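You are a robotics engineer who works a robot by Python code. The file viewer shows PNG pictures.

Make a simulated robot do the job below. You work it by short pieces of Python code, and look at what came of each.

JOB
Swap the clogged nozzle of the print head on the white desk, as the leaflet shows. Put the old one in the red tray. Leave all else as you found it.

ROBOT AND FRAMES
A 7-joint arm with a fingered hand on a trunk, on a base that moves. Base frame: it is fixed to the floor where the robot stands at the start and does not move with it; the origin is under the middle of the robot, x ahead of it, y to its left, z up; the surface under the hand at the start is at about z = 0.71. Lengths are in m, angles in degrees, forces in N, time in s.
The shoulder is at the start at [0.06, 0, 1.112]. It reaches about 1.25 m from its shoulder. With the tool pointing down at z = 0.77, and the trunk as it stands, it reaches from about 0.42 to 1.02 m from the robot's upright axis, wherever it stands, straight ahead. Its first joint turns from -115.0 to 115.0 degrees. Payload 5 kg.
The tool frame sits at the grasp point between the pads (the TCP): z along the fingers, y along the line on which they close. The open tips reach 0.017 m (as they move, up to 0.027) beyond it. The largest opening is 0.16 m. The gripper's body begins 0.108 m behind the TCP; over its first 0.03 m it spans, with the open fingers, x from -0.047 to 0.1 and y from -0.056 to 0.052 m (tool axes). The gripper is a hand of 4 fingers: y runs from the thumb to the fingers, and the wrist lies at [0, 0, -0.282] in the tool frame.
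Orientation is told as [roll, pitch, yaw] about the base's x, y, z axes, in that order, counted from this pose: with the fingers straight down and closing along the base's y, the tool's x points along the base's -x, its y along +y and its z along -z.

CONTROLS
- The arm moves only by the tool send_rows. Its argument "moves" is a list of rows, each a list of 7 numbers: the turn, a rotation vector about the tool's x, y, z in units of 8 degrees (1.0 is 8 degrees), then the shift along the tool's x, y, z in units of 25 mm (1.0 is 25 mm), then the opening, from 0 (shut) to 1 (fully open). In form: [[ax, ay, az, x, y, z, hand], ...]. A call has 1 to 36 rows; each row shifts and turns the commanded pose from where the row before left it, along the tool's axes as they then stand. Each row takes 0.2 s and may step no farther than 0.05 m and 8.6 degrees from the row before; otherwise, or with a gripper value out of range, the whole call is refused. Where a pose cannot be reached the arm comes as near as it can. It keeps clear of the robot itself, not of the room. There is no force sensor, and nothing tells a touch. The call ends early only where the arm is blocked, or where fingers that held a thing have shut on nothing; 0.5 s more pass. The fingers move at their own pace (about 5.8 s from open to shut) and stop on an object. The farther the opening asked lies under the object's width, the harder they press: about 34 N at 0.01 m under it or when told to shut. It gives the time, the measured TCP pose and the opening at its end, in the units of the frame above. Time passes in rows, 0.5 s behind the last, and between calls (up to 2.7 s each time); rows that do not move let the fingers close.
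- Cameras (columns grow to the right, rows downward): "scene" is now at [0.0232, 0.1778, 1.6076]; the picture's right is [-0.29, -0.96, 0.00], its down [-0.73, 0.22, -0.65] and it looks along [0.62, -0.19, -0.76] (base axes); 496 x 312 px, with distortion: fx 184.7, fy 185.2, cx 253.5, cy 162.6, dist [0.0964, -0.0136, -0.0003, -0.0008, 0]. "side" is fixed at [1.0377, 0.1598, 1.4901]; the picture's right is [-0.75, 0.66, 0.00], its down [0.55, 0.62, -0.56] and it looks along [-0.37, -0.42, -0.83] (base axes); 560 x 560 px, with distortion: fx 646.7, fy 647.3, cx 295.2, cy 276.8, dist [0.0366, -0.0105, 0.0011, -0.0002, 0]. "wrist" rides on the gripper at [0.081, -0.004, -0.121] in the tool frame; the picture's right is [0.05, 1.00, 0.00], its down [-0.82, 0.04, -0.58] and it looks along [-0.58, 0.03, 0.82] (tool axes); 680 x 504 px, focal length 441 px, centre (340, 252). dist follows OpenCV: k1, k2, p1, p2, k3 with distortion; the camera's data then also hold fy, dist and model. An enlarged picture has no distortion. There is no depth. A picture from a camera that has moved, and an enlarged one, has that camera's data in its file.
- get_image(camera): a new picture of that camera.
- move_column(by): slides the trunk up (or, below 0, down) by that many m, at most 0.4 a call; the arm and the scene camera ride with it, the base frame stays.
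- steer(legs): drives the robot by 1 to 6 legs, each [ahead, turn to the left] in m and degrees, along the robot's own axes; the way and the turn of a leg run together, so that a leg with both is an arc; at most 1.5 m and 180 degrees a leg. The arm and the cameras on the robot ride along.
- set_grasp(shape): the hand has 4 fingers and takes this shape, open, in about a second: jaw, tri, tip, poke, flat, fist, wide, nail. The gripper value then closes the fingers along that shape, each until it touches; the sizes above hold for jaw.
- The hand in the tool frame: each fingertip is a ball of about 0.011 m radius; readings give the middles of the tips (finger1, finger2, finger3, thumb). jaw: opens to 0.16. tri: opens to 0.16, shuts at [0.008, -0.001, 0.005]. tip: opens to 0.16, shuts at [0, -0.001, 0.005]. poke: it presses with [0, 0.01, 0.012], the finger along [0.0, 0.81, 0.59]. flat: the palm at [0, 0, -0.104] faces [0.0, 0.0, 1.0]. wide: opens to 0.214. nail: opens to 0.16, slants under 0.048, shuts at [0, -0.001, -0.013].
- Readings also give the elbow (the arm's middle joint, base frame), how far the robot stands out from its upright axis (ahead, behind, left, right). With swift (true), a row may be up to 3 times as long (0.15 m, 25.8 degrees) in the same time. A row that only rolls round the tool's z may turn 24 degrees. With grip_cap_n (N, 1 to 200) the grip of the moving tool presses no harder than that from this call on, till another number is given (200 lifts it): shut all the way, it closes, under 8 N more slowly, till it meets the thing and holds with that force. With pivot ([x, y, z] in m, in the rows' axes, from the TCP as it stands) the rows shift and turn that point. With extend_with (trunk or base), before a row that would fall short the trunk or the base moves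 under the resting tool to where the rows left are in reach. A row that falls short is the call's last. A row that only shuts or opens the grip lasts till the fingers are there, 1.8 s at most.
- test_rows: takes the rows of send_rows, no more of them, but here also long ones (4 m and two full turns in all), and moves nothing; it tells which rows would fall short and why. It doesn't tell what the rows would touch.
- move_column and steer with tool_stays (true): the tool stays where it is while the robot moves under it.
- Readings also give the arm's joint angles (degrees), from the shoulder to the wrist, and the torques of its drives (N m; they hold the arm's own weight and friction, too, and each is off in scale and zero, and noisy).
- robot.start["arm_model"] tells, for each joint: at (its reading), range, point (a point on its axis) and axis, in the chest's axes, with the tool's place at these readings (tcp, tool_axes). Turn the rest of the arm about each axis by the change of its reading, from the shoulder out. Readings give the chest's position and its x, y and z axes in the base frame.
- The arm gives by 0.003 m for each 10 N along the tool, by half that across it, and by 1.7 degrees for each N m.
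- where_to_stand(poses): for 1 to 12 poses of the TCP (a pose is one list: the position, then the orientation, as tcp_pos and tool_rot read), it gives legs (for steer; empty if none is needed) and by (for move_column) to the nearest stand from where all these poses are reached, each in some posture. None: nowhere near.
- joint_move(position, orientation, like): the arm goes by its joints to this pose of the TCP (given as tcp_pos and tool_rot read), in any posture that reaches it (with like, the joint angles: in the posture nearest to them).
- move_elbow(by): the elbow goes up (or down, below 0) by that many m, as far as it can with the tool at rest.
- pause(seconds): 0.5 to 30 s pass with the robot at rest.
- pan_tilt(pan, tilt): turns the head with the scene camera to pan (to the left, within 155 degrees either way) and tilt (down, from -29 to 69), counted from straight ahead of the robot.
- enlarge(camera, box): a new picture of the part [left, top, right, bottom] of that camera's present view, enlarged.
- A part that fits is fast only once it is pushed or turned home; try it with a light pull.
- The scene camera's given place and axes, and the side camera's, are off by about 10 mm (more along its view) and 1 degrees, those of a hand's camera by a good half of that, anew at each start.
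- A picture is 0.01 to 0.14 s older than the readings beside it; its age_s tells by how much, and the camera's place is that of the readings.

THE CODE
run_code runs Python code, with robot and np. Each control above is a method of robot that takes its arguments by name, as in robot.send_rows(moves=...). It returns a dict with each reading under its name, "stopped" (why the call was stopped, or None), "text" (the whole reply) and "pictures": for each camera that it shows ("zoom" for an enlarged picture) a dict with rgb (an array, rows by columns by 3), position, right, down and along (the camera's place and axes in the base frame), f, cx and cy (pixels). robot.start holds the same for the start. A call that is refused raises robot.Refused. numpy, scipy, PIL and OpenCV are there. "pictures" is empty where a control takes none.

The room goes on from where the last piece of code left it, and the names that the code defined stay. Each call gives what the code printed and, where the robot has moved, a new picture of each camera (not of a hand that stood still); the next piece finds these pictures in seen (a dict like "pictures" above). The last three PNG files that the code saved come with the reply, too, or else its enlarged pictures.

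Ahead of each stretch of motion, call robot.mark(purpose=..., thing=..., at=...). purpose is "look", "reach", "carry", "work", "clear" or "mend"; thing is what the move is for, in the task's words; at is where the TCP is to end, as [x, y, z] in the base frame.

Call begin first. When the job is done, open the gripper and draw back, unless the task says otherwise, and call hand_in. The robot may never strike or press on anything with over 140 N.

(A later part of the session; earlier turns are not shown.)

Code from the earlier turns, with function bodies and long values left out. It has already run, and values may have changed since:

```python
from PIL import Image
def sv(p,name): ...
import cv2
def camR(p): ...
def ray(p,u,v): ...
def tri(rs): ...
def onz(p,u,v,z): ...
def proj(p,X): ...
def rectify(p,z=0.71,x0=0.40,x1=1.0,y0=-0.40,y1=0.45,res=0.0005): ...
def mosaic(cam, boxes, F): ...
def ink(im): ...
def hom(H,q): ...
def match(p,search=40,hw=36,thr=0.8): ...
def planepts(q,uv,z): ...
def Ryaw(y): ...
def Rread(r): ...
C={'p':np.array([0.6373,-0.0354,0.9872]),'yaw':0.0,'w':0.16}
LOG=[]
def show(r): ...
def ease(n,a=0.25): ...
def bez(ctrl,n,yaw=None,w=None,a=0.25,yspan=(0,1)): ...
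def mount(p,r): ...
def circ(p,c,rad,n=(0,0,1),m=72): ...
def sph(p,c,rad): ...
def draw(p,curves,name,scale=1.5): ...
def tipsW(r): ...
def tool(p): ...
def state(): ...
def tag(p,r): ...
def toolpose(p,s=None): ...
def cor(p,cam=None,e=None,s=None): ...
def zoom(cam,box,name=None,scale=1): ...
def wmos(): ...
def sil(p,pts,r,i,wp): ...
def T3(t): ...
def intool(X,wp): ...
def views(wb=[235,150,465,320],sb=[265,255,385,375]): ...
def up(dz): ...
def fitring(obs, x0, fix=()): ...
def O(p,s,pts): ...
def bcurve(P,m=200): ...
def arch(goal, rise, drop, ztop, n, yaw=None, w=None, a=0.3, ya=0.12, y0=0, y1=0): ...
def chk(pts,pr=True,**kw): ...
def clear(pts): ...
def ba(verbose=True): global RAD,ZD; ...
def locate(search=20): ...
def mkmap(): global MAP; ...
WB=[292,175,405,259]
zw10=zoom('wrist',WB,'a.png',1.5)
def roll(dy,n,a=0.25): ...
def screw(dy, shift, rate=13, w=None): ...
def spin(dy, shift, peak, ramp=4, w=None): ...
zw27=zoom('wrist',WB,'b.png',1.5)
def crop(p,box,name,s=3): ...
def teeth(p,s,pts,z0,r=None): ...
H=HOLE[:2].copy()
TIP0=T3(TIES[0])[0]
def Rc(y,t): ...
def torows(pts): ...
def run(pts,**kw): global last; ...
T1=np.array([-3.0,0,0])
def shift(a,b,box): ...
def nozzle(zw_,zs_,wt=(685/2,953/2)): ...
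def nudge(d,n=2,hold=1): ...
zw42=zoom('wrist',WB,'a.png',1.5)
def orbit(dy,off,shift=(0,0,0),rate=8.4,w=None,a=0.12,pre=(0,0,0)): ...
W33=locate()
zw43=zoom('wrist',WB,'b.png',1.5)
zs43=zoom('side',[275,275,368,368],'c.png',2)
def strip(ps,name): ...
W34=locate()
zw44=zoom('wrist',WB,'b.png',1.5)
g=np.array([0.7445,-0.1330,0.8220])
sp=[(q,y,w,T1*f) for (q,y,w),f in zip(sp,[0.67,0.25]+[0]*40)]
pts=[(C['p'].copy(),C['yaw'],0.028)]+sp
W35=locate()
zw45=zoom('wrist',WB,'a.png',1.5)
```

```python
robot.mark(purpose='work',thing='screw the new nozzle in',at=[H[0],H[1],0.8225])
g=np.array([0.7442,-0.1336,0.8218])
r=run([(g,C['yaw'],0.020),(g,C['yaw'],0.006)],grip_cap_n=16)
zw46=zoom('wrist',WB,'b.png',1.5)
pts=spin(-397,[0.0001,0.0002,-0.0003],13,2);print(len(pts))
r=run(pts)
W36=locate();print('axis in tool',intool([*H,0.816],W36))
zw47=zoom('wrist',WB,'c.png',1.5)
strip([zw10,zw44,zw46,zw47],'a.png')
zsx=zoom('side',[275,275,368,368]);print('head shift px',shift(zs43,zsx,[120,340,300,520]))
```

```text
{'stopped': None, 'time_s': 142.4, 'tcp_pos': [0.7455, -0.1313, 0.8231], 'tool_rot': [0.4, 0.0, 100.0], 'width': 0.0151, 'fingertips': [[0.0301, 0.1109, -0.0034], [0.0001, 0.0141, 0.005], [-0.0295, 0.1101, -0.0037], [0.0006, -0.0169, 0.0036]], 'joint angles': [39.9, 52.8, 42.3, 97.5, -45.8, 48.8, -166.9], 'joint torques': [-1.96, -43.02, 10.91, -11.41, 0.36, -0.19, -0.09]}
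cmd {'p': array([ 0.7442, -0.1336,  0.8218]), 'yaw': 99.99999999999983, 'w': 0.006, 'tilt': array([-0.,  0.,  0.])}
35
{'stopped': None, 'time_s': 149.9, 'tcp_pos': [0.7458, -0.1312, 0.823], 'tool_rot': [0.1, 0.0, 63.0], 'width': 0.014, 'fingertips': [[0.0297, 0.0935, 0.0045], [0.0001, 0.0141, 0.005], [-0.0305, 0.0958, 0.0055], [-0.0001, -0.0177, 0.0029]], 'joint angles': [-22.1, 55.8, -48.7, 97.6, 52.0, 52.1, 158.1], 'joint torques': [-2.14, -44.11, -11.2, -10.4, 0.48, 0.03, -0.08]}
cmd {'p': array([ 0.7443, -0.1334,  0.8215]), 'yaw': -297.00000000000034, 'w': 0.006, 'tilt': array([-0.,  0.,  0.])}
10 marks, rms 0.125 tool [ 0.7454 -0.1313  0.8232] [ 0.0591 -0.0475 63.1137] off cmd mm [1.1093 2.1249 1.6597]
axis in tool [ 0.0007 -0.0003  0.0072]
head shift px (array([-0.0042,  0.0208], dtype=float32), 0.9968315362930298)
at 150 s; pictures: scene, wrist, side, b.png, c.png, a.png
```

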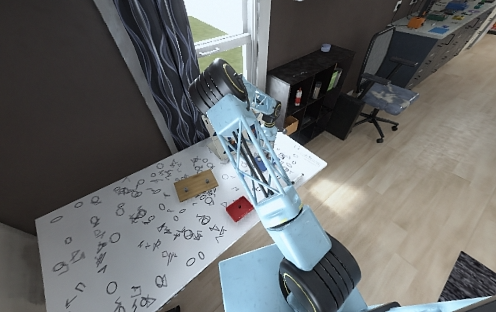

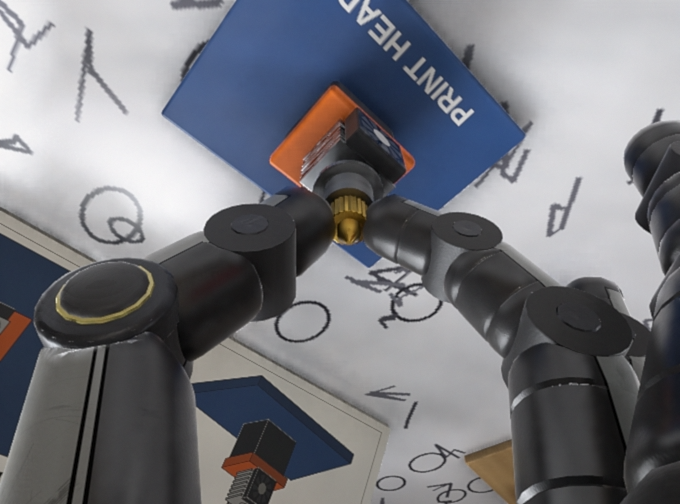

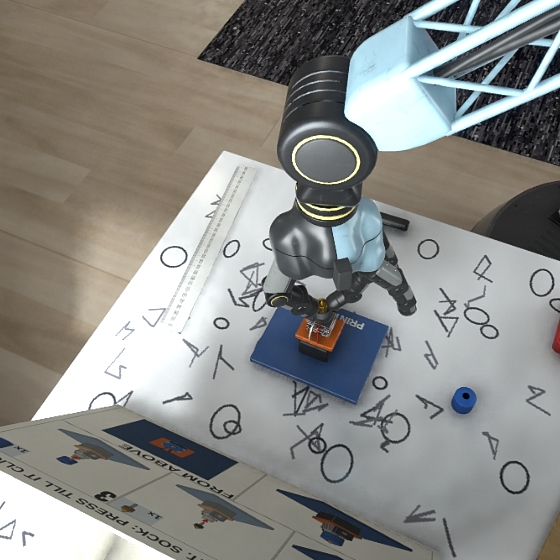

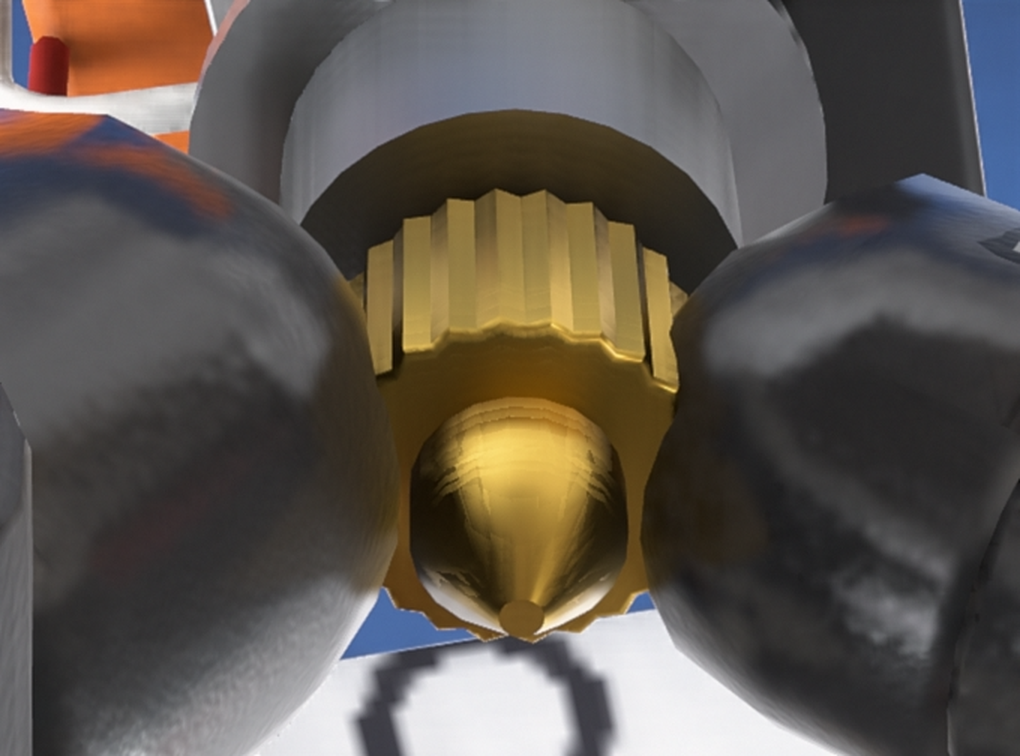

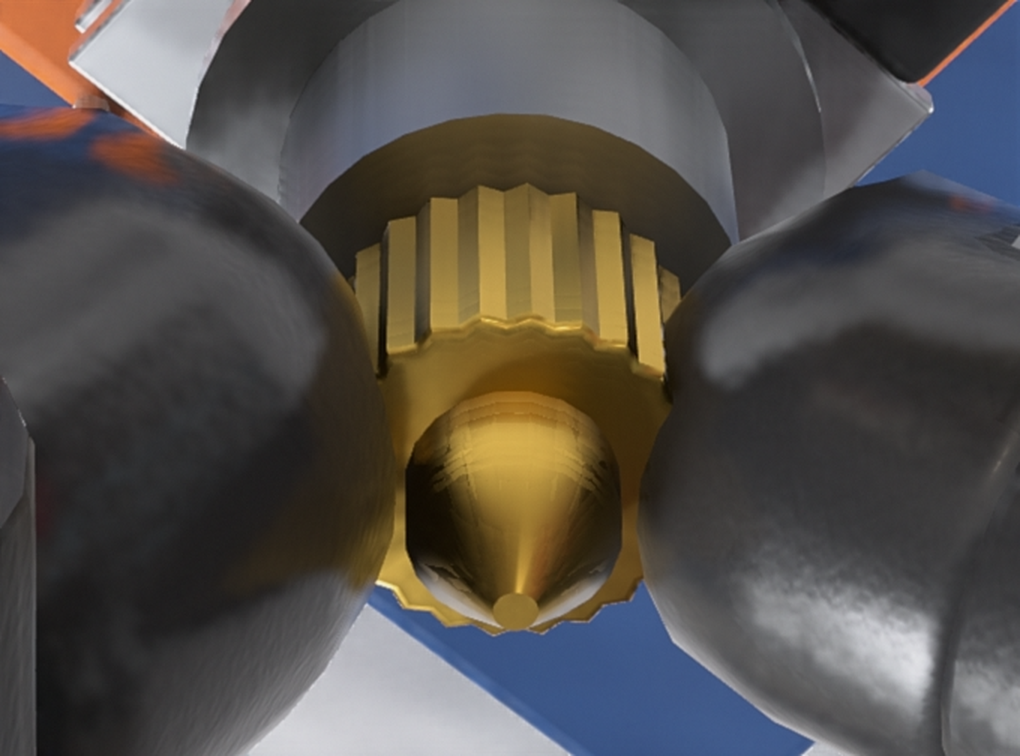

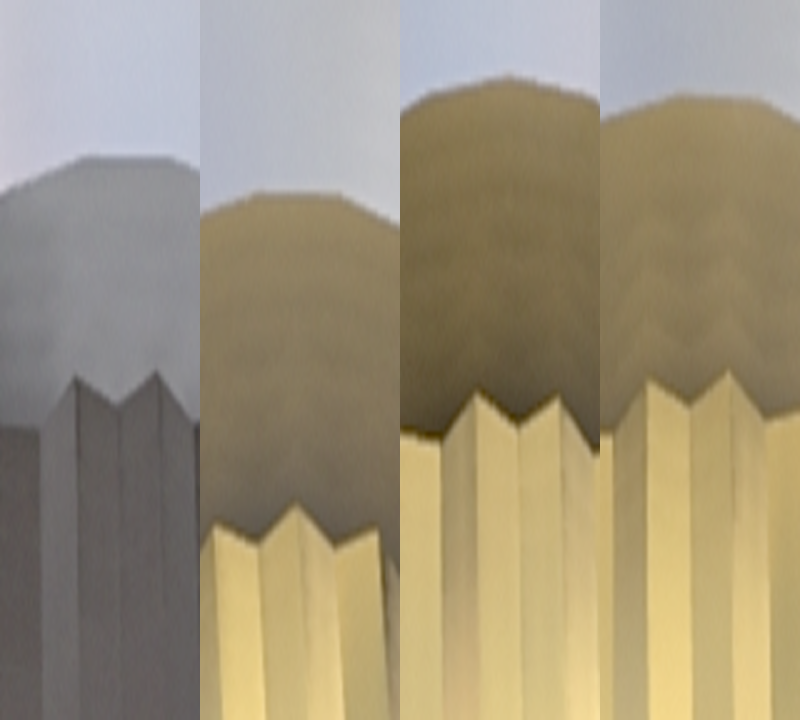

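```python
def tippx(p):
    sf,m=shift(zw45,p,[290,265,440,425]);return np.array([545,612])+sf*1.5,m
robot.mark(purpose='work',thing='screw the new nozzle in: wind the wrist back for the next stroke',at=[H[0],H[1],0.8225])
g=np.array([0.7441,-0.1338,0.8208])
r=run([(C['p'].copy(),C['yaw'],0.028)]+spin(397,g-C['p'],22,4,w=0.028))
W37=locate();a=intool([*H,0.816],W37);print('axis in tool',a)
zw48=zoom('wrist',WB,'a.png',1.5);tp,m=tippx(zw48);print(tp,m)
if not r['stopped'] and np.abs(tp-[525,630]).max()<20:
    robot.mark(purpose='work',thing='screw the new nozzle in',at=[H[0],H[1],0.822])
    r=run([(C['p'].copy(),C['yaw'],0.006)],grip_cap_n=16)
    zw49=zoom('wrist',WB,'b.png',1.5)
    r=run(spin(-397,[0.0001,0.0002,-0.0003],13,2))
    W38=locate();print('axis in tool',intool([*H,0.816],W38))
    zw50=zoom('wrist',WB,'c.png',1.5)
    strip([zw10,zw47,zw49,zw50],'a.png')
    zsx=zoom('side',[275,275,368,368]);print('head shift px',shift(zs43,zsx,[120,340,300,520]))
```

```text
{'stopped': None, 'time_s': 156.3, 'tcp_pos': [0.745, -0.1314, 0.8237], 'tool_rot': [0.1, 0.0, 100.2], 'width': 0.0279, 'fingertips': [[0.0296, 0.1245, -0.0151], [0.0003, 0.0233, 0.0069], [-0.03, 0.1235, -0.0136], [-0.0002, -0.0269, 0.0042]], 'joint angles': [39.6, 52.4, 41.5, 97.6, -44.8, 48.1, -167.8], 'joint torques': [-1.13, -41.52, 10.97, -10.75, 0.3, 0.1, -0.08]}
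cmd {'p': array([ 0.7441, -0.1338,  0.8208]), 'yaw': 99.99999999999949, 'w': 0.028, 'tilt': array([-0.,  0.,  0.])}
16 marks, rms 0.091 tool [ 0.7449 -0.1324  0.8231] [  0.0333  -0.0149 100.1871] off cmd mm [0.8185 1.4176 2.2908]
axis in tool [-0.0002 -0.0005  0.0071]
[513.2997 633.478 ] 0.9499341249465942
{'stopped': None, 'time_s': 157.8, 'tcp_pos': [0.7452, -0.1316, 0.8232], 'tool_rot': [0.2, 0.0, 100.1], 'width': 0.0116, 'fingertips': [[0.0299, 0.1088, -0.0032], [0.0001, 0.014, 0.0051], [-0.0297, 0.109, -0.0014], [-0.0004, -0.0164, 0.0026]], 'joint angles': [39.6, 52.4, 41.4, 97.6, -44.8, 48.1, -167.7], 'joint torques': [-1.52, -42.65, 11.12, -11.09, 0.42, 0.01, -0.16]}
cmd {'p': array([ 0.7441, -0.1338,  0.8208]), 'yaw': 99.99999999999949, 'w': 0.006, 'tilt': array([-0.,  0.,  0.])}
{'stopped': None, 'time_s': 165.2, 'tcp_pos': [0.7451, -0.1319, 0.8209], 'tool_rot': [0.3, -0.1, 63.2], 'width': 0.0115, 'fingertips': [[0.0297, 0.0933, 0.0053], [0.0001, 0.014, 0.0051], [-0.0293, 0.0949, 0.0055], [-0.0004, -0.0164, 0.0026]], 'joint angles': [-21.9, 55.8, -48.5, 97.6, 51.9, 52.1, 158.1], 'joint torques': [-3.17, -43.52, -10.16, -9.57, 0.56, 0.31, -0.34]}
cmd {'p': array([ 0.7442, -0.1336,  0.8205]), 'yaw': -297.0000000000007, 'w': 0.006, 'tilt': array([-0.,  0.,  0.])}
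10 marks, rms 0.103 tool [ 0.7451 -0.1316  0.8223] [ 0.0656 -0.0624 63.9723] off cmd mm [0.9435 1.9744 1.832 ]
axis in tool [ 0.0003 -0.0004  0.0063]
head shift px (array([-0.0144,  0.0275], dtype=float32), 0.9973105192184448)
at 165 s; pictures: scene, wrist, side, b.png, c.png, a.png
```

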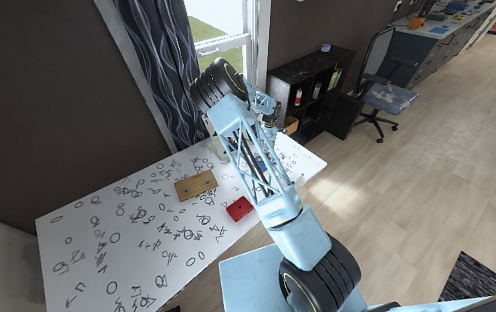

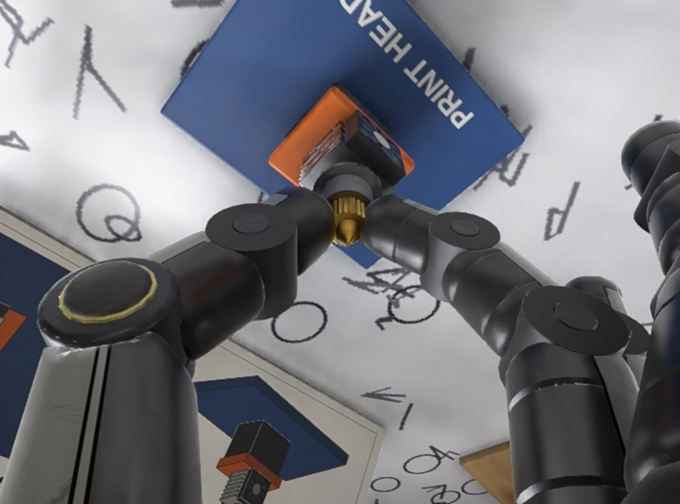

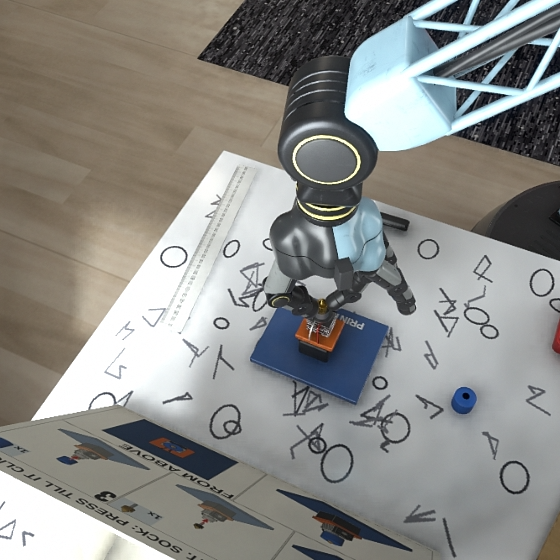

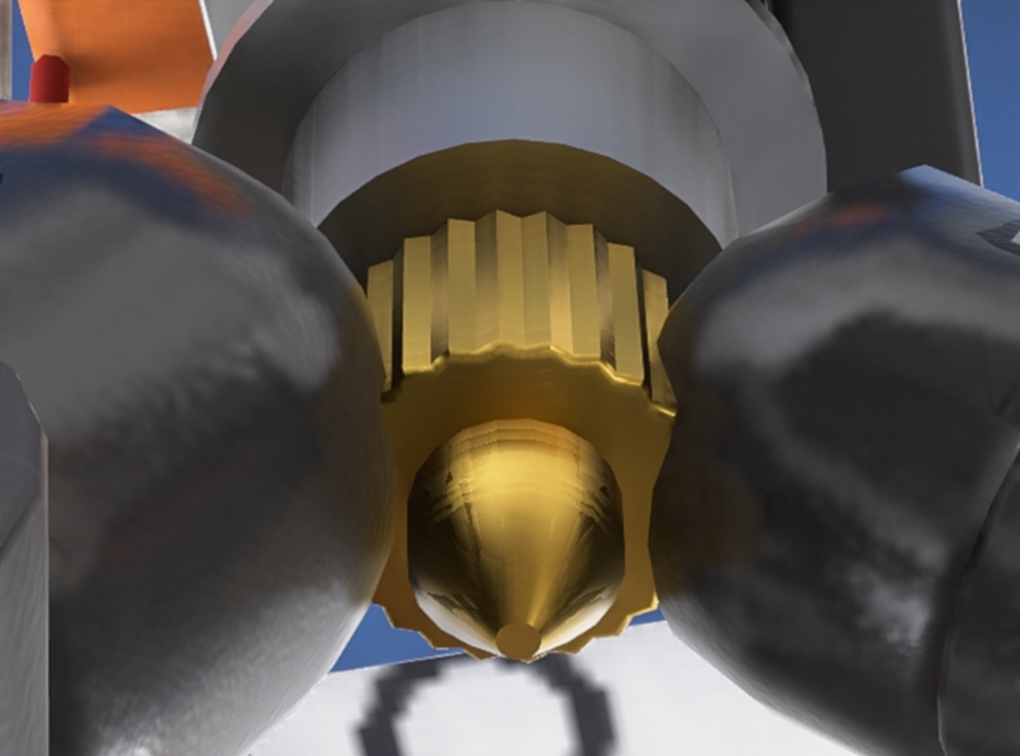

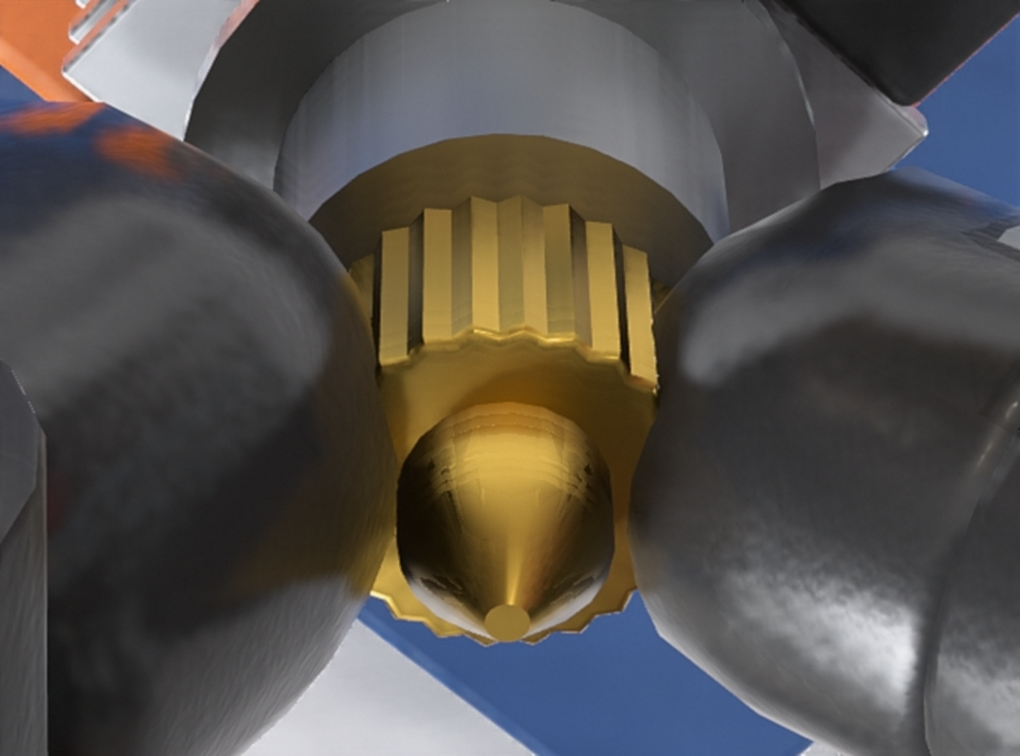

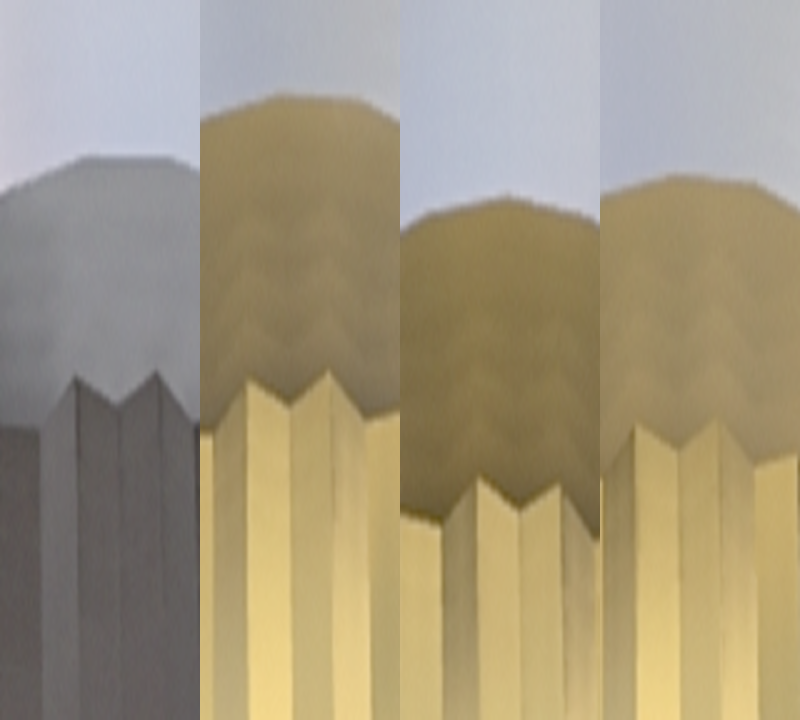

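```python
robot.mark(purpose='work',thing='screw the new nozzle in: wind the wrist back for the last stroke',at=[H[0],H[1],0.822])
g=np.array([0.7442,-0.1337,0.8202])
r=run([(C['p'].copy(),C['yaw'],0.028)]+spin(397,g-C['p'],22,4,w=0.028))
W39=locate();a=intool([*H,0.816],W39);print('axis in tool',a)
zw51=zoom('wrist',WB,'a.png',1.5);tp,m=tippx(zw51);print(tp,m)
if not r['stopped'] and np.abs(tp-[525,630]).max()<20:
    robot.mark(purpose='work',thing='screw the new nozzle hand tight',at=[H[0],H[1],0.822])
    r=run([(C['p'].copy(),C['yaw'],0.004)],grip_cap_n=25)
    zw52=zoom('wrist',WB,'b.png',1.5)
    r=run(spin(-262,[0.0001,0.0001,-0.0001],12,2))
    W40=locate();print('axis in tool',intool([*H,0.816],W40))
    zw53=zoom('wrist',WB,'c.png',1.5)
    strip([zw10,zw50,zw52,zw53],'a.png')
    zsx=zoom('side',[275,275,368,368]);print('head shift px',shift(zs43,zsx,[120,340,300,520]))
```

```text
{'stopped': None, 'time_s': 171.8, 'tcp_pos': [0.7452, -0.1321, 0.8221], 'tool_rot': [0.1, 0.3, 100.6], 'width': 0.0293, 'fingertips': [[0.0305, 0.1237, -0.0153], [-0.0003, 0.0243, 0.0055], [-0.0299, 0.1233, -0.0142], [0.0002, -0.0251, 0.0032]], 'joint angles': [39.5, 52.4, 41.4, 97.7, -45.3, 48.0, -167.6], 'joint torques': [-1.07, -41.93, 10.51, -10.24, 0.55, 0.0, 0.02]}
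cmd {'p': array([ 0.7442, -0.1337,  0.8202]), 'yaw': 99.99999999999915, 'w': 0.028, 'tilt': array([-0.,  0.,  0.])}
13 marks, rms 0.142 tool [ 0.7456 -0.1314  0.822 ] [  0.0634   0.2862 100.6124] off cmd mm [1.3941 2.2873 1.8391]
axis in tool [0.0006 0.0003 0.006 ]
[533.5387 622.404 ] 0.931821346282959
{'stopped': None, 'time_s': 173.5, 'tcp_pos': [0.745, -0.1299, 0.8221], 'tool_rot': [0.1, 0.3, 100.5], 'width': 0.0119, 'fingertips': [[0.0301, 0.1135, -0.0076], [0.0005, 0.0141, 0.0048], [-0.0296, 0.1139, -0.0062], [-0.0001, -0.0162, 0.0028]], 'joint angles': [39.4, 52.5, 41.4, 97.6, -45.3, 48.1, -167.5], 'joint torques': [-1.41, -42.93, 10.57, -11.08, 0.4, 0.39, -0.21]}
cmd {'p': array([ 0.7442, -0.1337,  0.8202]), 'yaw': 99.99999999999915, 'w': 0.004, 'tilt': array([-0.,  0.,  0.])}
{'stopped': None, 'time_s': 179.2, 'tcp_pos': [0.7473, -0.131, 0.8226], 'tool_rot': [0.2, 0.1, -161.7], 'width': 0.0109, 'fingertips': [[0.03, 0.0942, 0.0046], [0.0005, 0.0141, 0.0048], [-0.0292, 0.095, 0.0048], [-0.0004, -0.0152, 0.0035]], 'joint angles': [-3.7, 46.0, -20.2, 97.4, 22.2, 40.4, 43.9], 'joint torques': [2.13, -40.99, -5.53, -7.0, -0.45, 2.02, -0.18]}
cmd {'p': array([ 0.7443, -0.1336,  0.8201]), 'yaw': -162.0000000000009, 'w': 0.004, 'tilt': array([-0.,  0.,  0.])}
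11 marks, rms 0.078 tool [ 0.7484 -0.1307  0.8228] [  -0.0227    0.1933 -161.5684] off cmd mm [4.1387 2.9104 2.6829]
axis in tool [-0.0033  0.0003  0.0068]
head shift px (array([ 0.8154, -1.1463], dtype=float32), 0.9852028489112854)
at 179 s; pictures: scene, wrist, side, b.png, c.png, a.png
```

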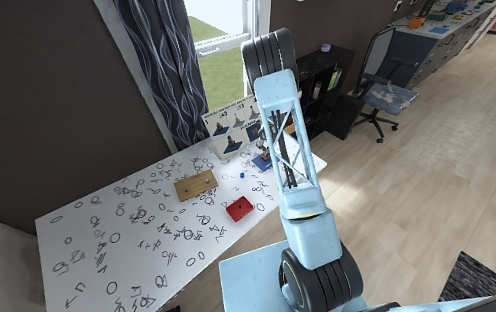

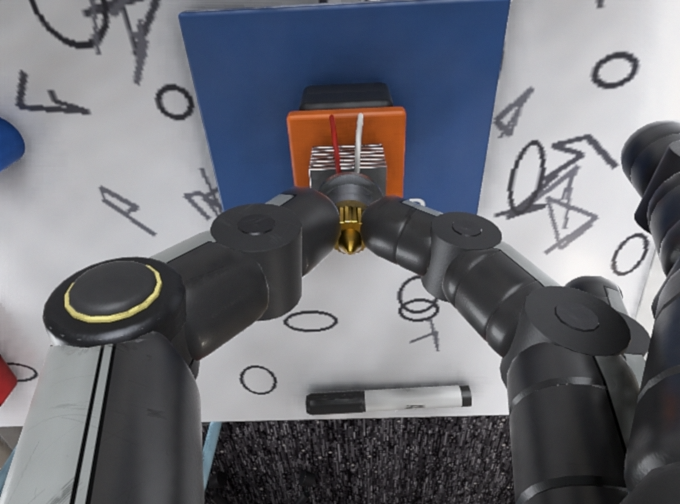

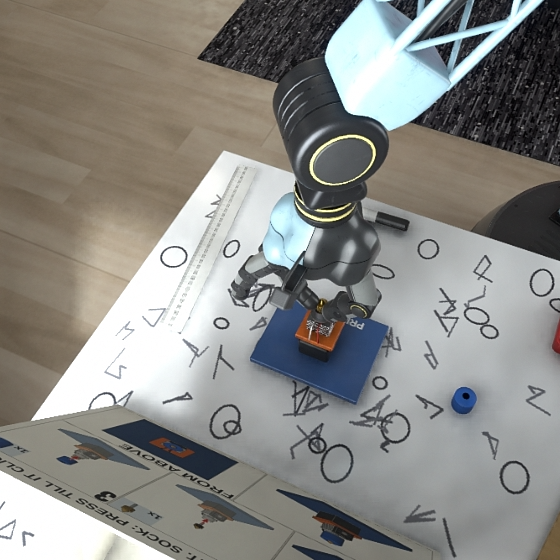

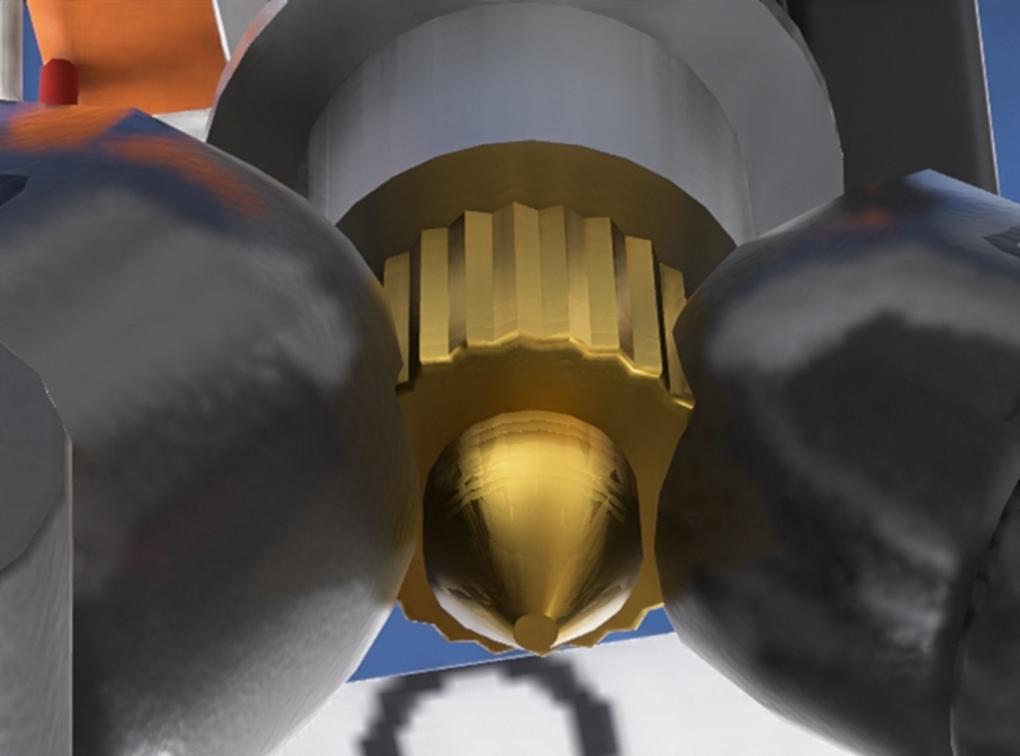

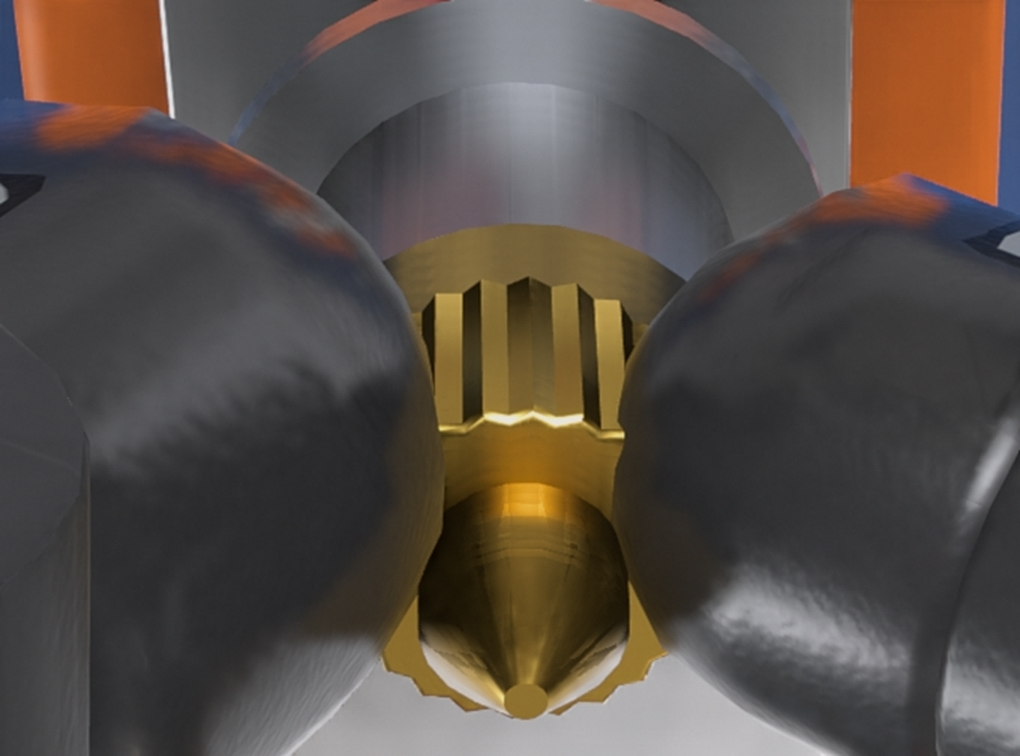

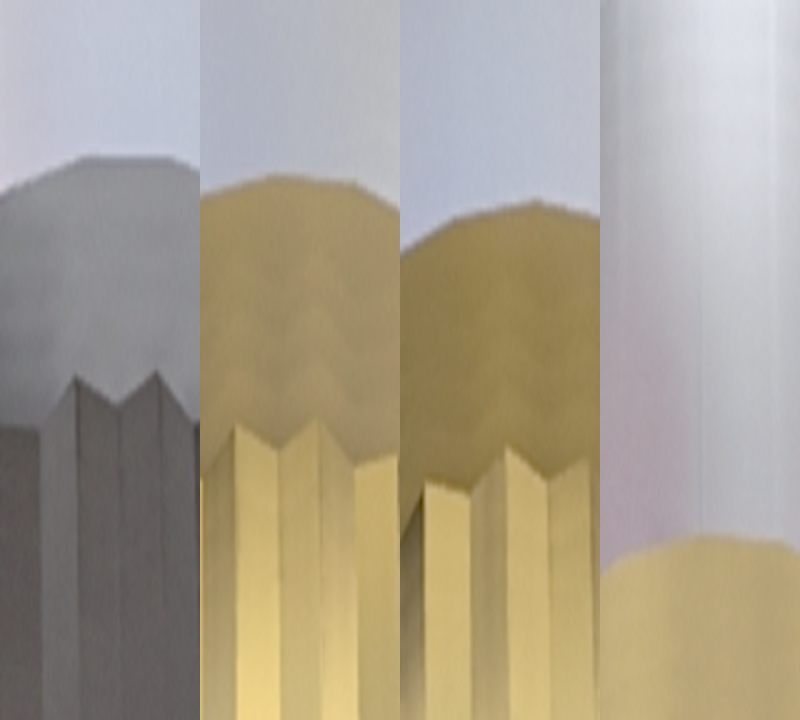

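```python
robot.mark(purpose='work',thing='screw the new nozzle hand tight: centre the pinch',at=[H[0],H[1],0.823])
g=np.array([0.7444,-0.1334,0.8215]);T2=np.array([2.0,0,0]);p0=C['p'].copy();y0=C['yaw']
pts=[(p0,y0,0.026)]+[(p0+(g-p0)*e,y0+28*e,0.026,T2*e) for e in (0.1,0.36,0.64,0.9,1,1)]
chk(pts,False);r=run(pts)
W41=locate();a=intool([*H,0.816],W41);print('axis in tool',a)
zw54=zoom('wrist',WB,'a.png',1.5);tp,m=tippx(zw54);print(tp,m)
zs54=zoom('side',[275,275,368,368],'b.png',2);print('head shift px',shift(zs43,zs54,[120,340,300,520]),shift(zs43,zs54,[430,270,545,335]))
```

```text
max turn 7.838837096 max step 0.00039696851326315706
every row is in reach
fingertips at the last pose, as now bent (base frame): [[0.834, -0.174, 0.815], [0.755, -0.141, 0.818], [0.793, -0.218, 0.815], [0.734, -0.121, 0.821]]
{'stopped': None, 'time_s': 181.9, 'tcp_pos': [0.7452, -0.1312, 0.824], 'tool_rot': [-2.1, -0.2, -133.6], 'width': 0.0266, 'fingertips': [[0.029, 0.1252, -0.0145], [-0.0009, 0.0234, 0.006], [-0.0296, 0.1248, -0.0143], [-0.0002, -0.0254, 0.0039]], 'joint angles': [2.1, 45.4, -12.8, 96.1, 15.0, 42.1, 20.9], 'joint torques': [-1.73, -44.26, -2.33, -12.72, 0.42, -0.05, -0.11]}
cmd {'p': array([ 0.7444, -0.1334,  0.8215]), 'yaw': -134.0000000000009, 'w': 0.026, 'tilt': array([2., 0., 0.])}
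10 marks, rms 0.111 tool [ 0.7446 -0.1308  0.8234] [  -2.1302   -0.291  -133.6454] off cmd mm [0.1821 2.6025 1.8521]
axis in tool [-0.0003  0.0017  0.0073]
[242.947  300.9899] 0.41478434205055237
head shift px (array([-0.1006,  0.0641], dtype=float32), 0.9966003894805908) (array([-0.0356,  0.0767], dtype=float32), 0.9987795948982239)
at 182 s; pictures: scene, wrist, side, a.png, b.png
```

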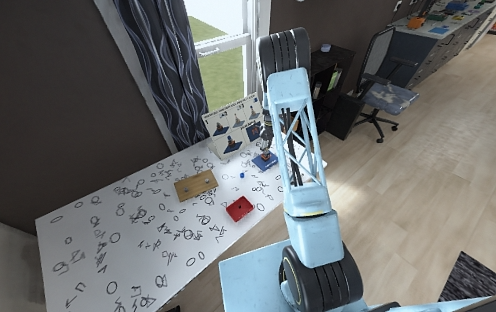

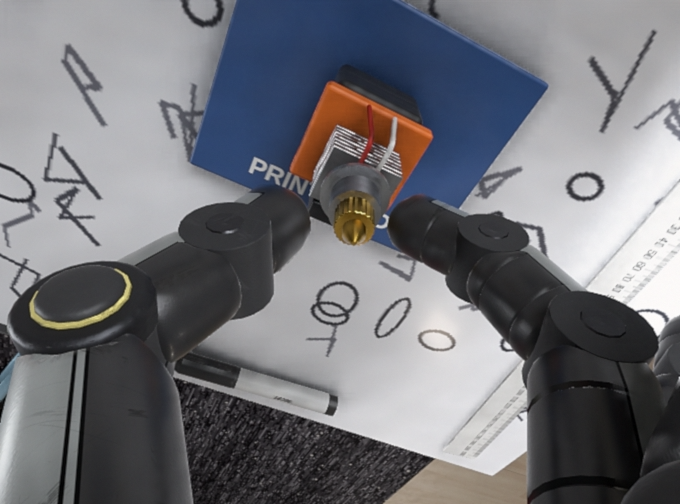

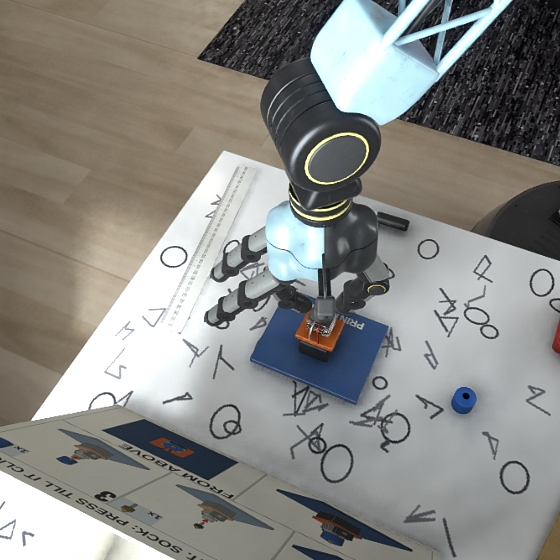

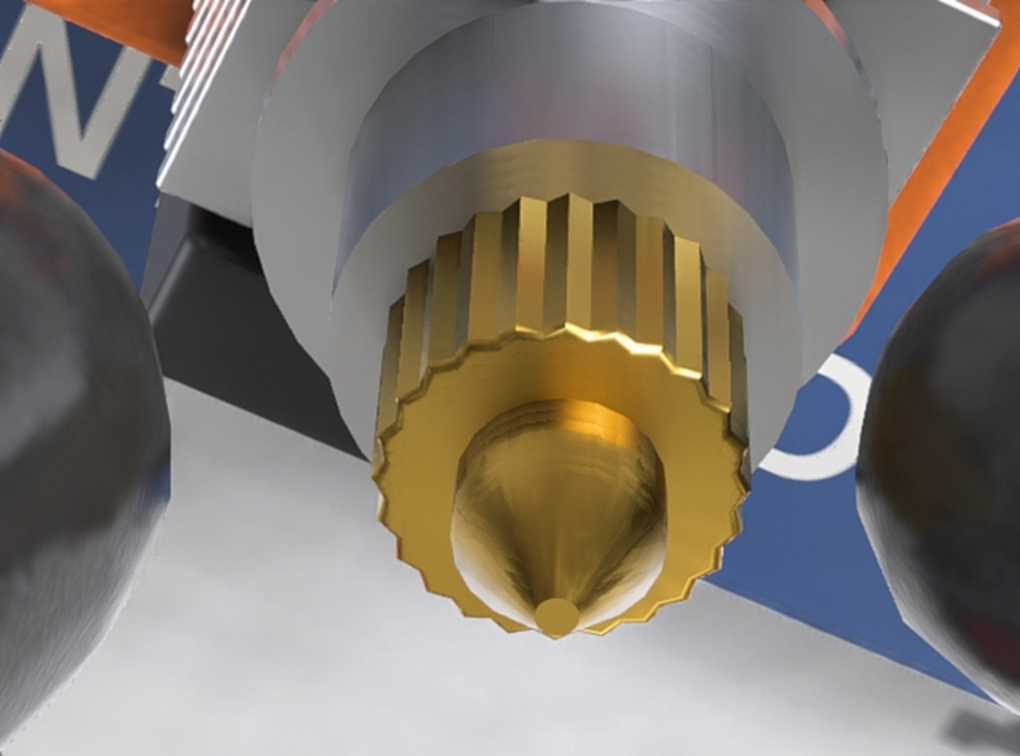

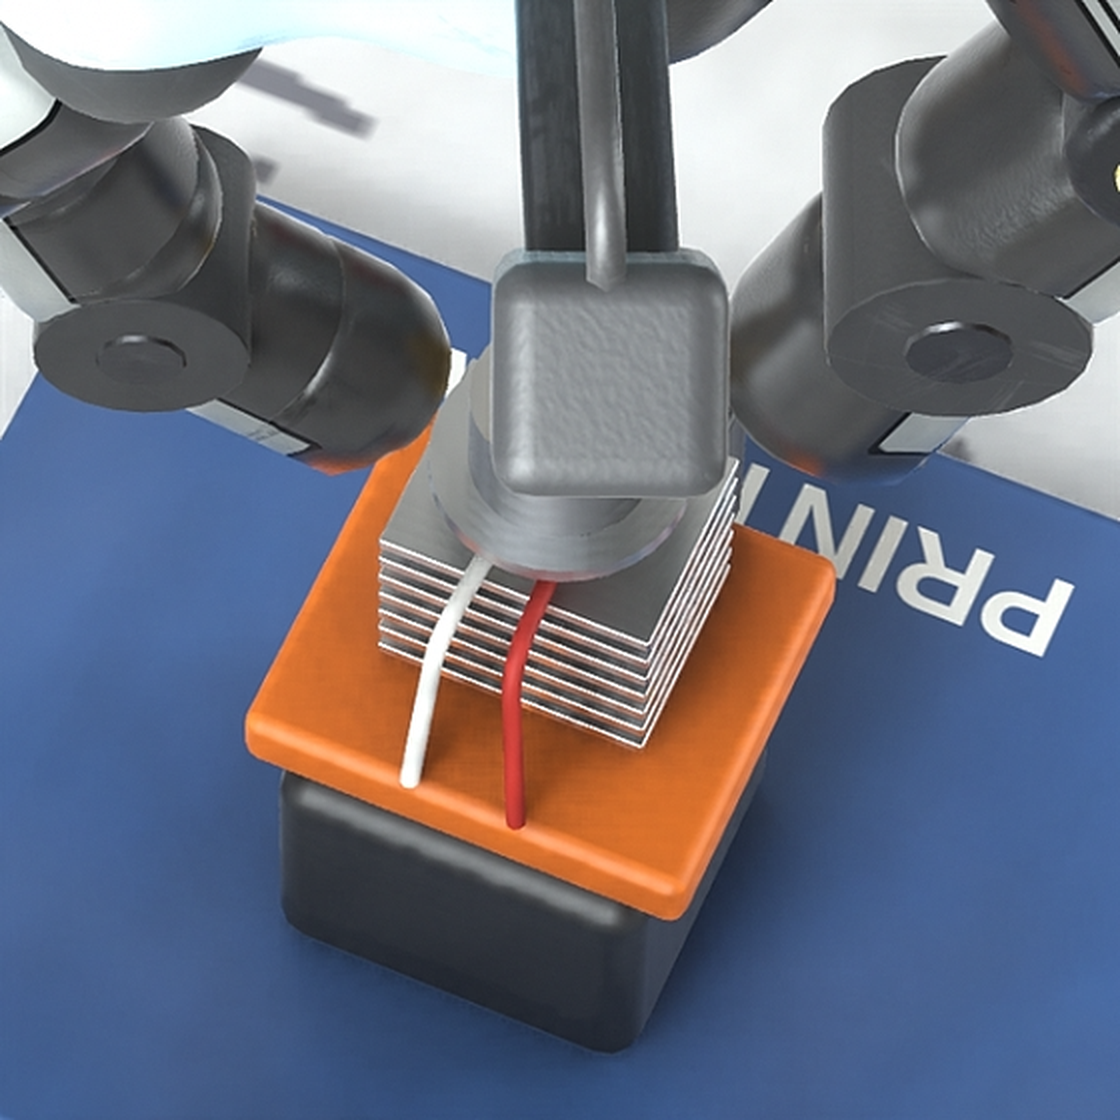

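```python
robot.mark(purpose='work',thing='screw the new nozzle hand tight',at=[H[0],H[1],0.823])
g=C['p']+Ryaw(C['yaw'])@np.array([-0.0002,0.0012,0.0001])
r=run([(g,C['yaw'],0.020),(g,C['yaw'],0.004),(g,C['yaw'],0.004)],grip_cap_n=25)
W42=locate();print('axis in tool',intool([*H,0.816],W42))
zw55=zoom('wrist',WB,'a.png',1.5)
pts=orbit(-22,[0,0],rate=6,a=0.3);r=run(pts+pts[-1:])
W43=locate();print('axis in tool',intool([*H,0.816],W43))
zw56=zoom('wrist',WB,'b.png',1.5)
zs56=zoom('side',[275,275,368,368],'c.png',2);print('head shift px',shift(zs43,zs56,[120,340,300,520]),shift(zs43,zs56,[430,270,545,335]))
```

```text
{'stopped': None, 'time_s': 183.9, 'tcp_pos': [0.7446, -0.1314, 0.8237], 'tool_rot': [-2.1, -0.2, -133.6], 'width': 0.0134, 'fingertips': [[0.0304, 0.1064, -0.0016], [-0.0001, 0.0151, 0.0036], [-0.03, 0.1052, -0.0001], [0.0002, -0.0164, 0.0031]], 'joint angles': [2.1, 45.5, -12.8, 96.1, 15.0, 42.1, 21.0], 'joint torques': [-0.1, -45.95, -3.38, -13.75, 0.15, -0.79, -0.11]}
cmd {'p': array([ 0.7451, -0.1344,  0.8214]), 'yaw': -134.0000000000009, 'w': 0.004, 'tilt': array([2., 0., 0.])}
10 marks, rms 0.083 tool [ 0.7445 -0.1315  0.8232] [  -2.0729   -0.2757 -133.6804] off cmd mm [-0.5922  2.8585  1.8256]
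axis in tool [0.0002 0.0013 0.0072]
{'stopped': None, 'time_s': 185.4, 'tcp_pos': [0.7448, -0.1313, 0.8237], 'tool_rot': [-2.1, -0.3, -155.4], 'width': 0.0133, 'fingertips': [[0.0299, 0.0953, 0.0056], [-0.0001, 0.0151, 0.0036], [-0.03, 0.0942, 0.0052], [0.0002, -0.0164, 0.0031]], 'joint angles': [-1.0, 46.0, -17.5, 96.4, 20.9, 42.4, 37.9], 'joint torques': [-1.38, -43.83, -3.74, -13.03, 0.38, -0.46, 0.0]}
cmd {'p': array([ 0.7451, -0.1344,  0.8214]), 'yaw': -156.0000000000009, 'w': 0.004, 'tilt': array([2., 0., 0.])}
10 marks, rms 0.063 tool [ 0.7451 -0.1316  0.8231] [  -2.1215   -0.3482 -155.0786] off cmd mm [-0.0107  2.78    1.739 ]
axis in tool [0.0001 0.0008 0.0071]
head shift px (array([-0.1186,  0.0627], dtype=float32), 0.9962728023529053) (array([-0.0497,  0.0759], dtype=float32), 0.9986085295677185)
at 185 s; pictures: scene, wrist, side, a.png, b.png, c.png
```

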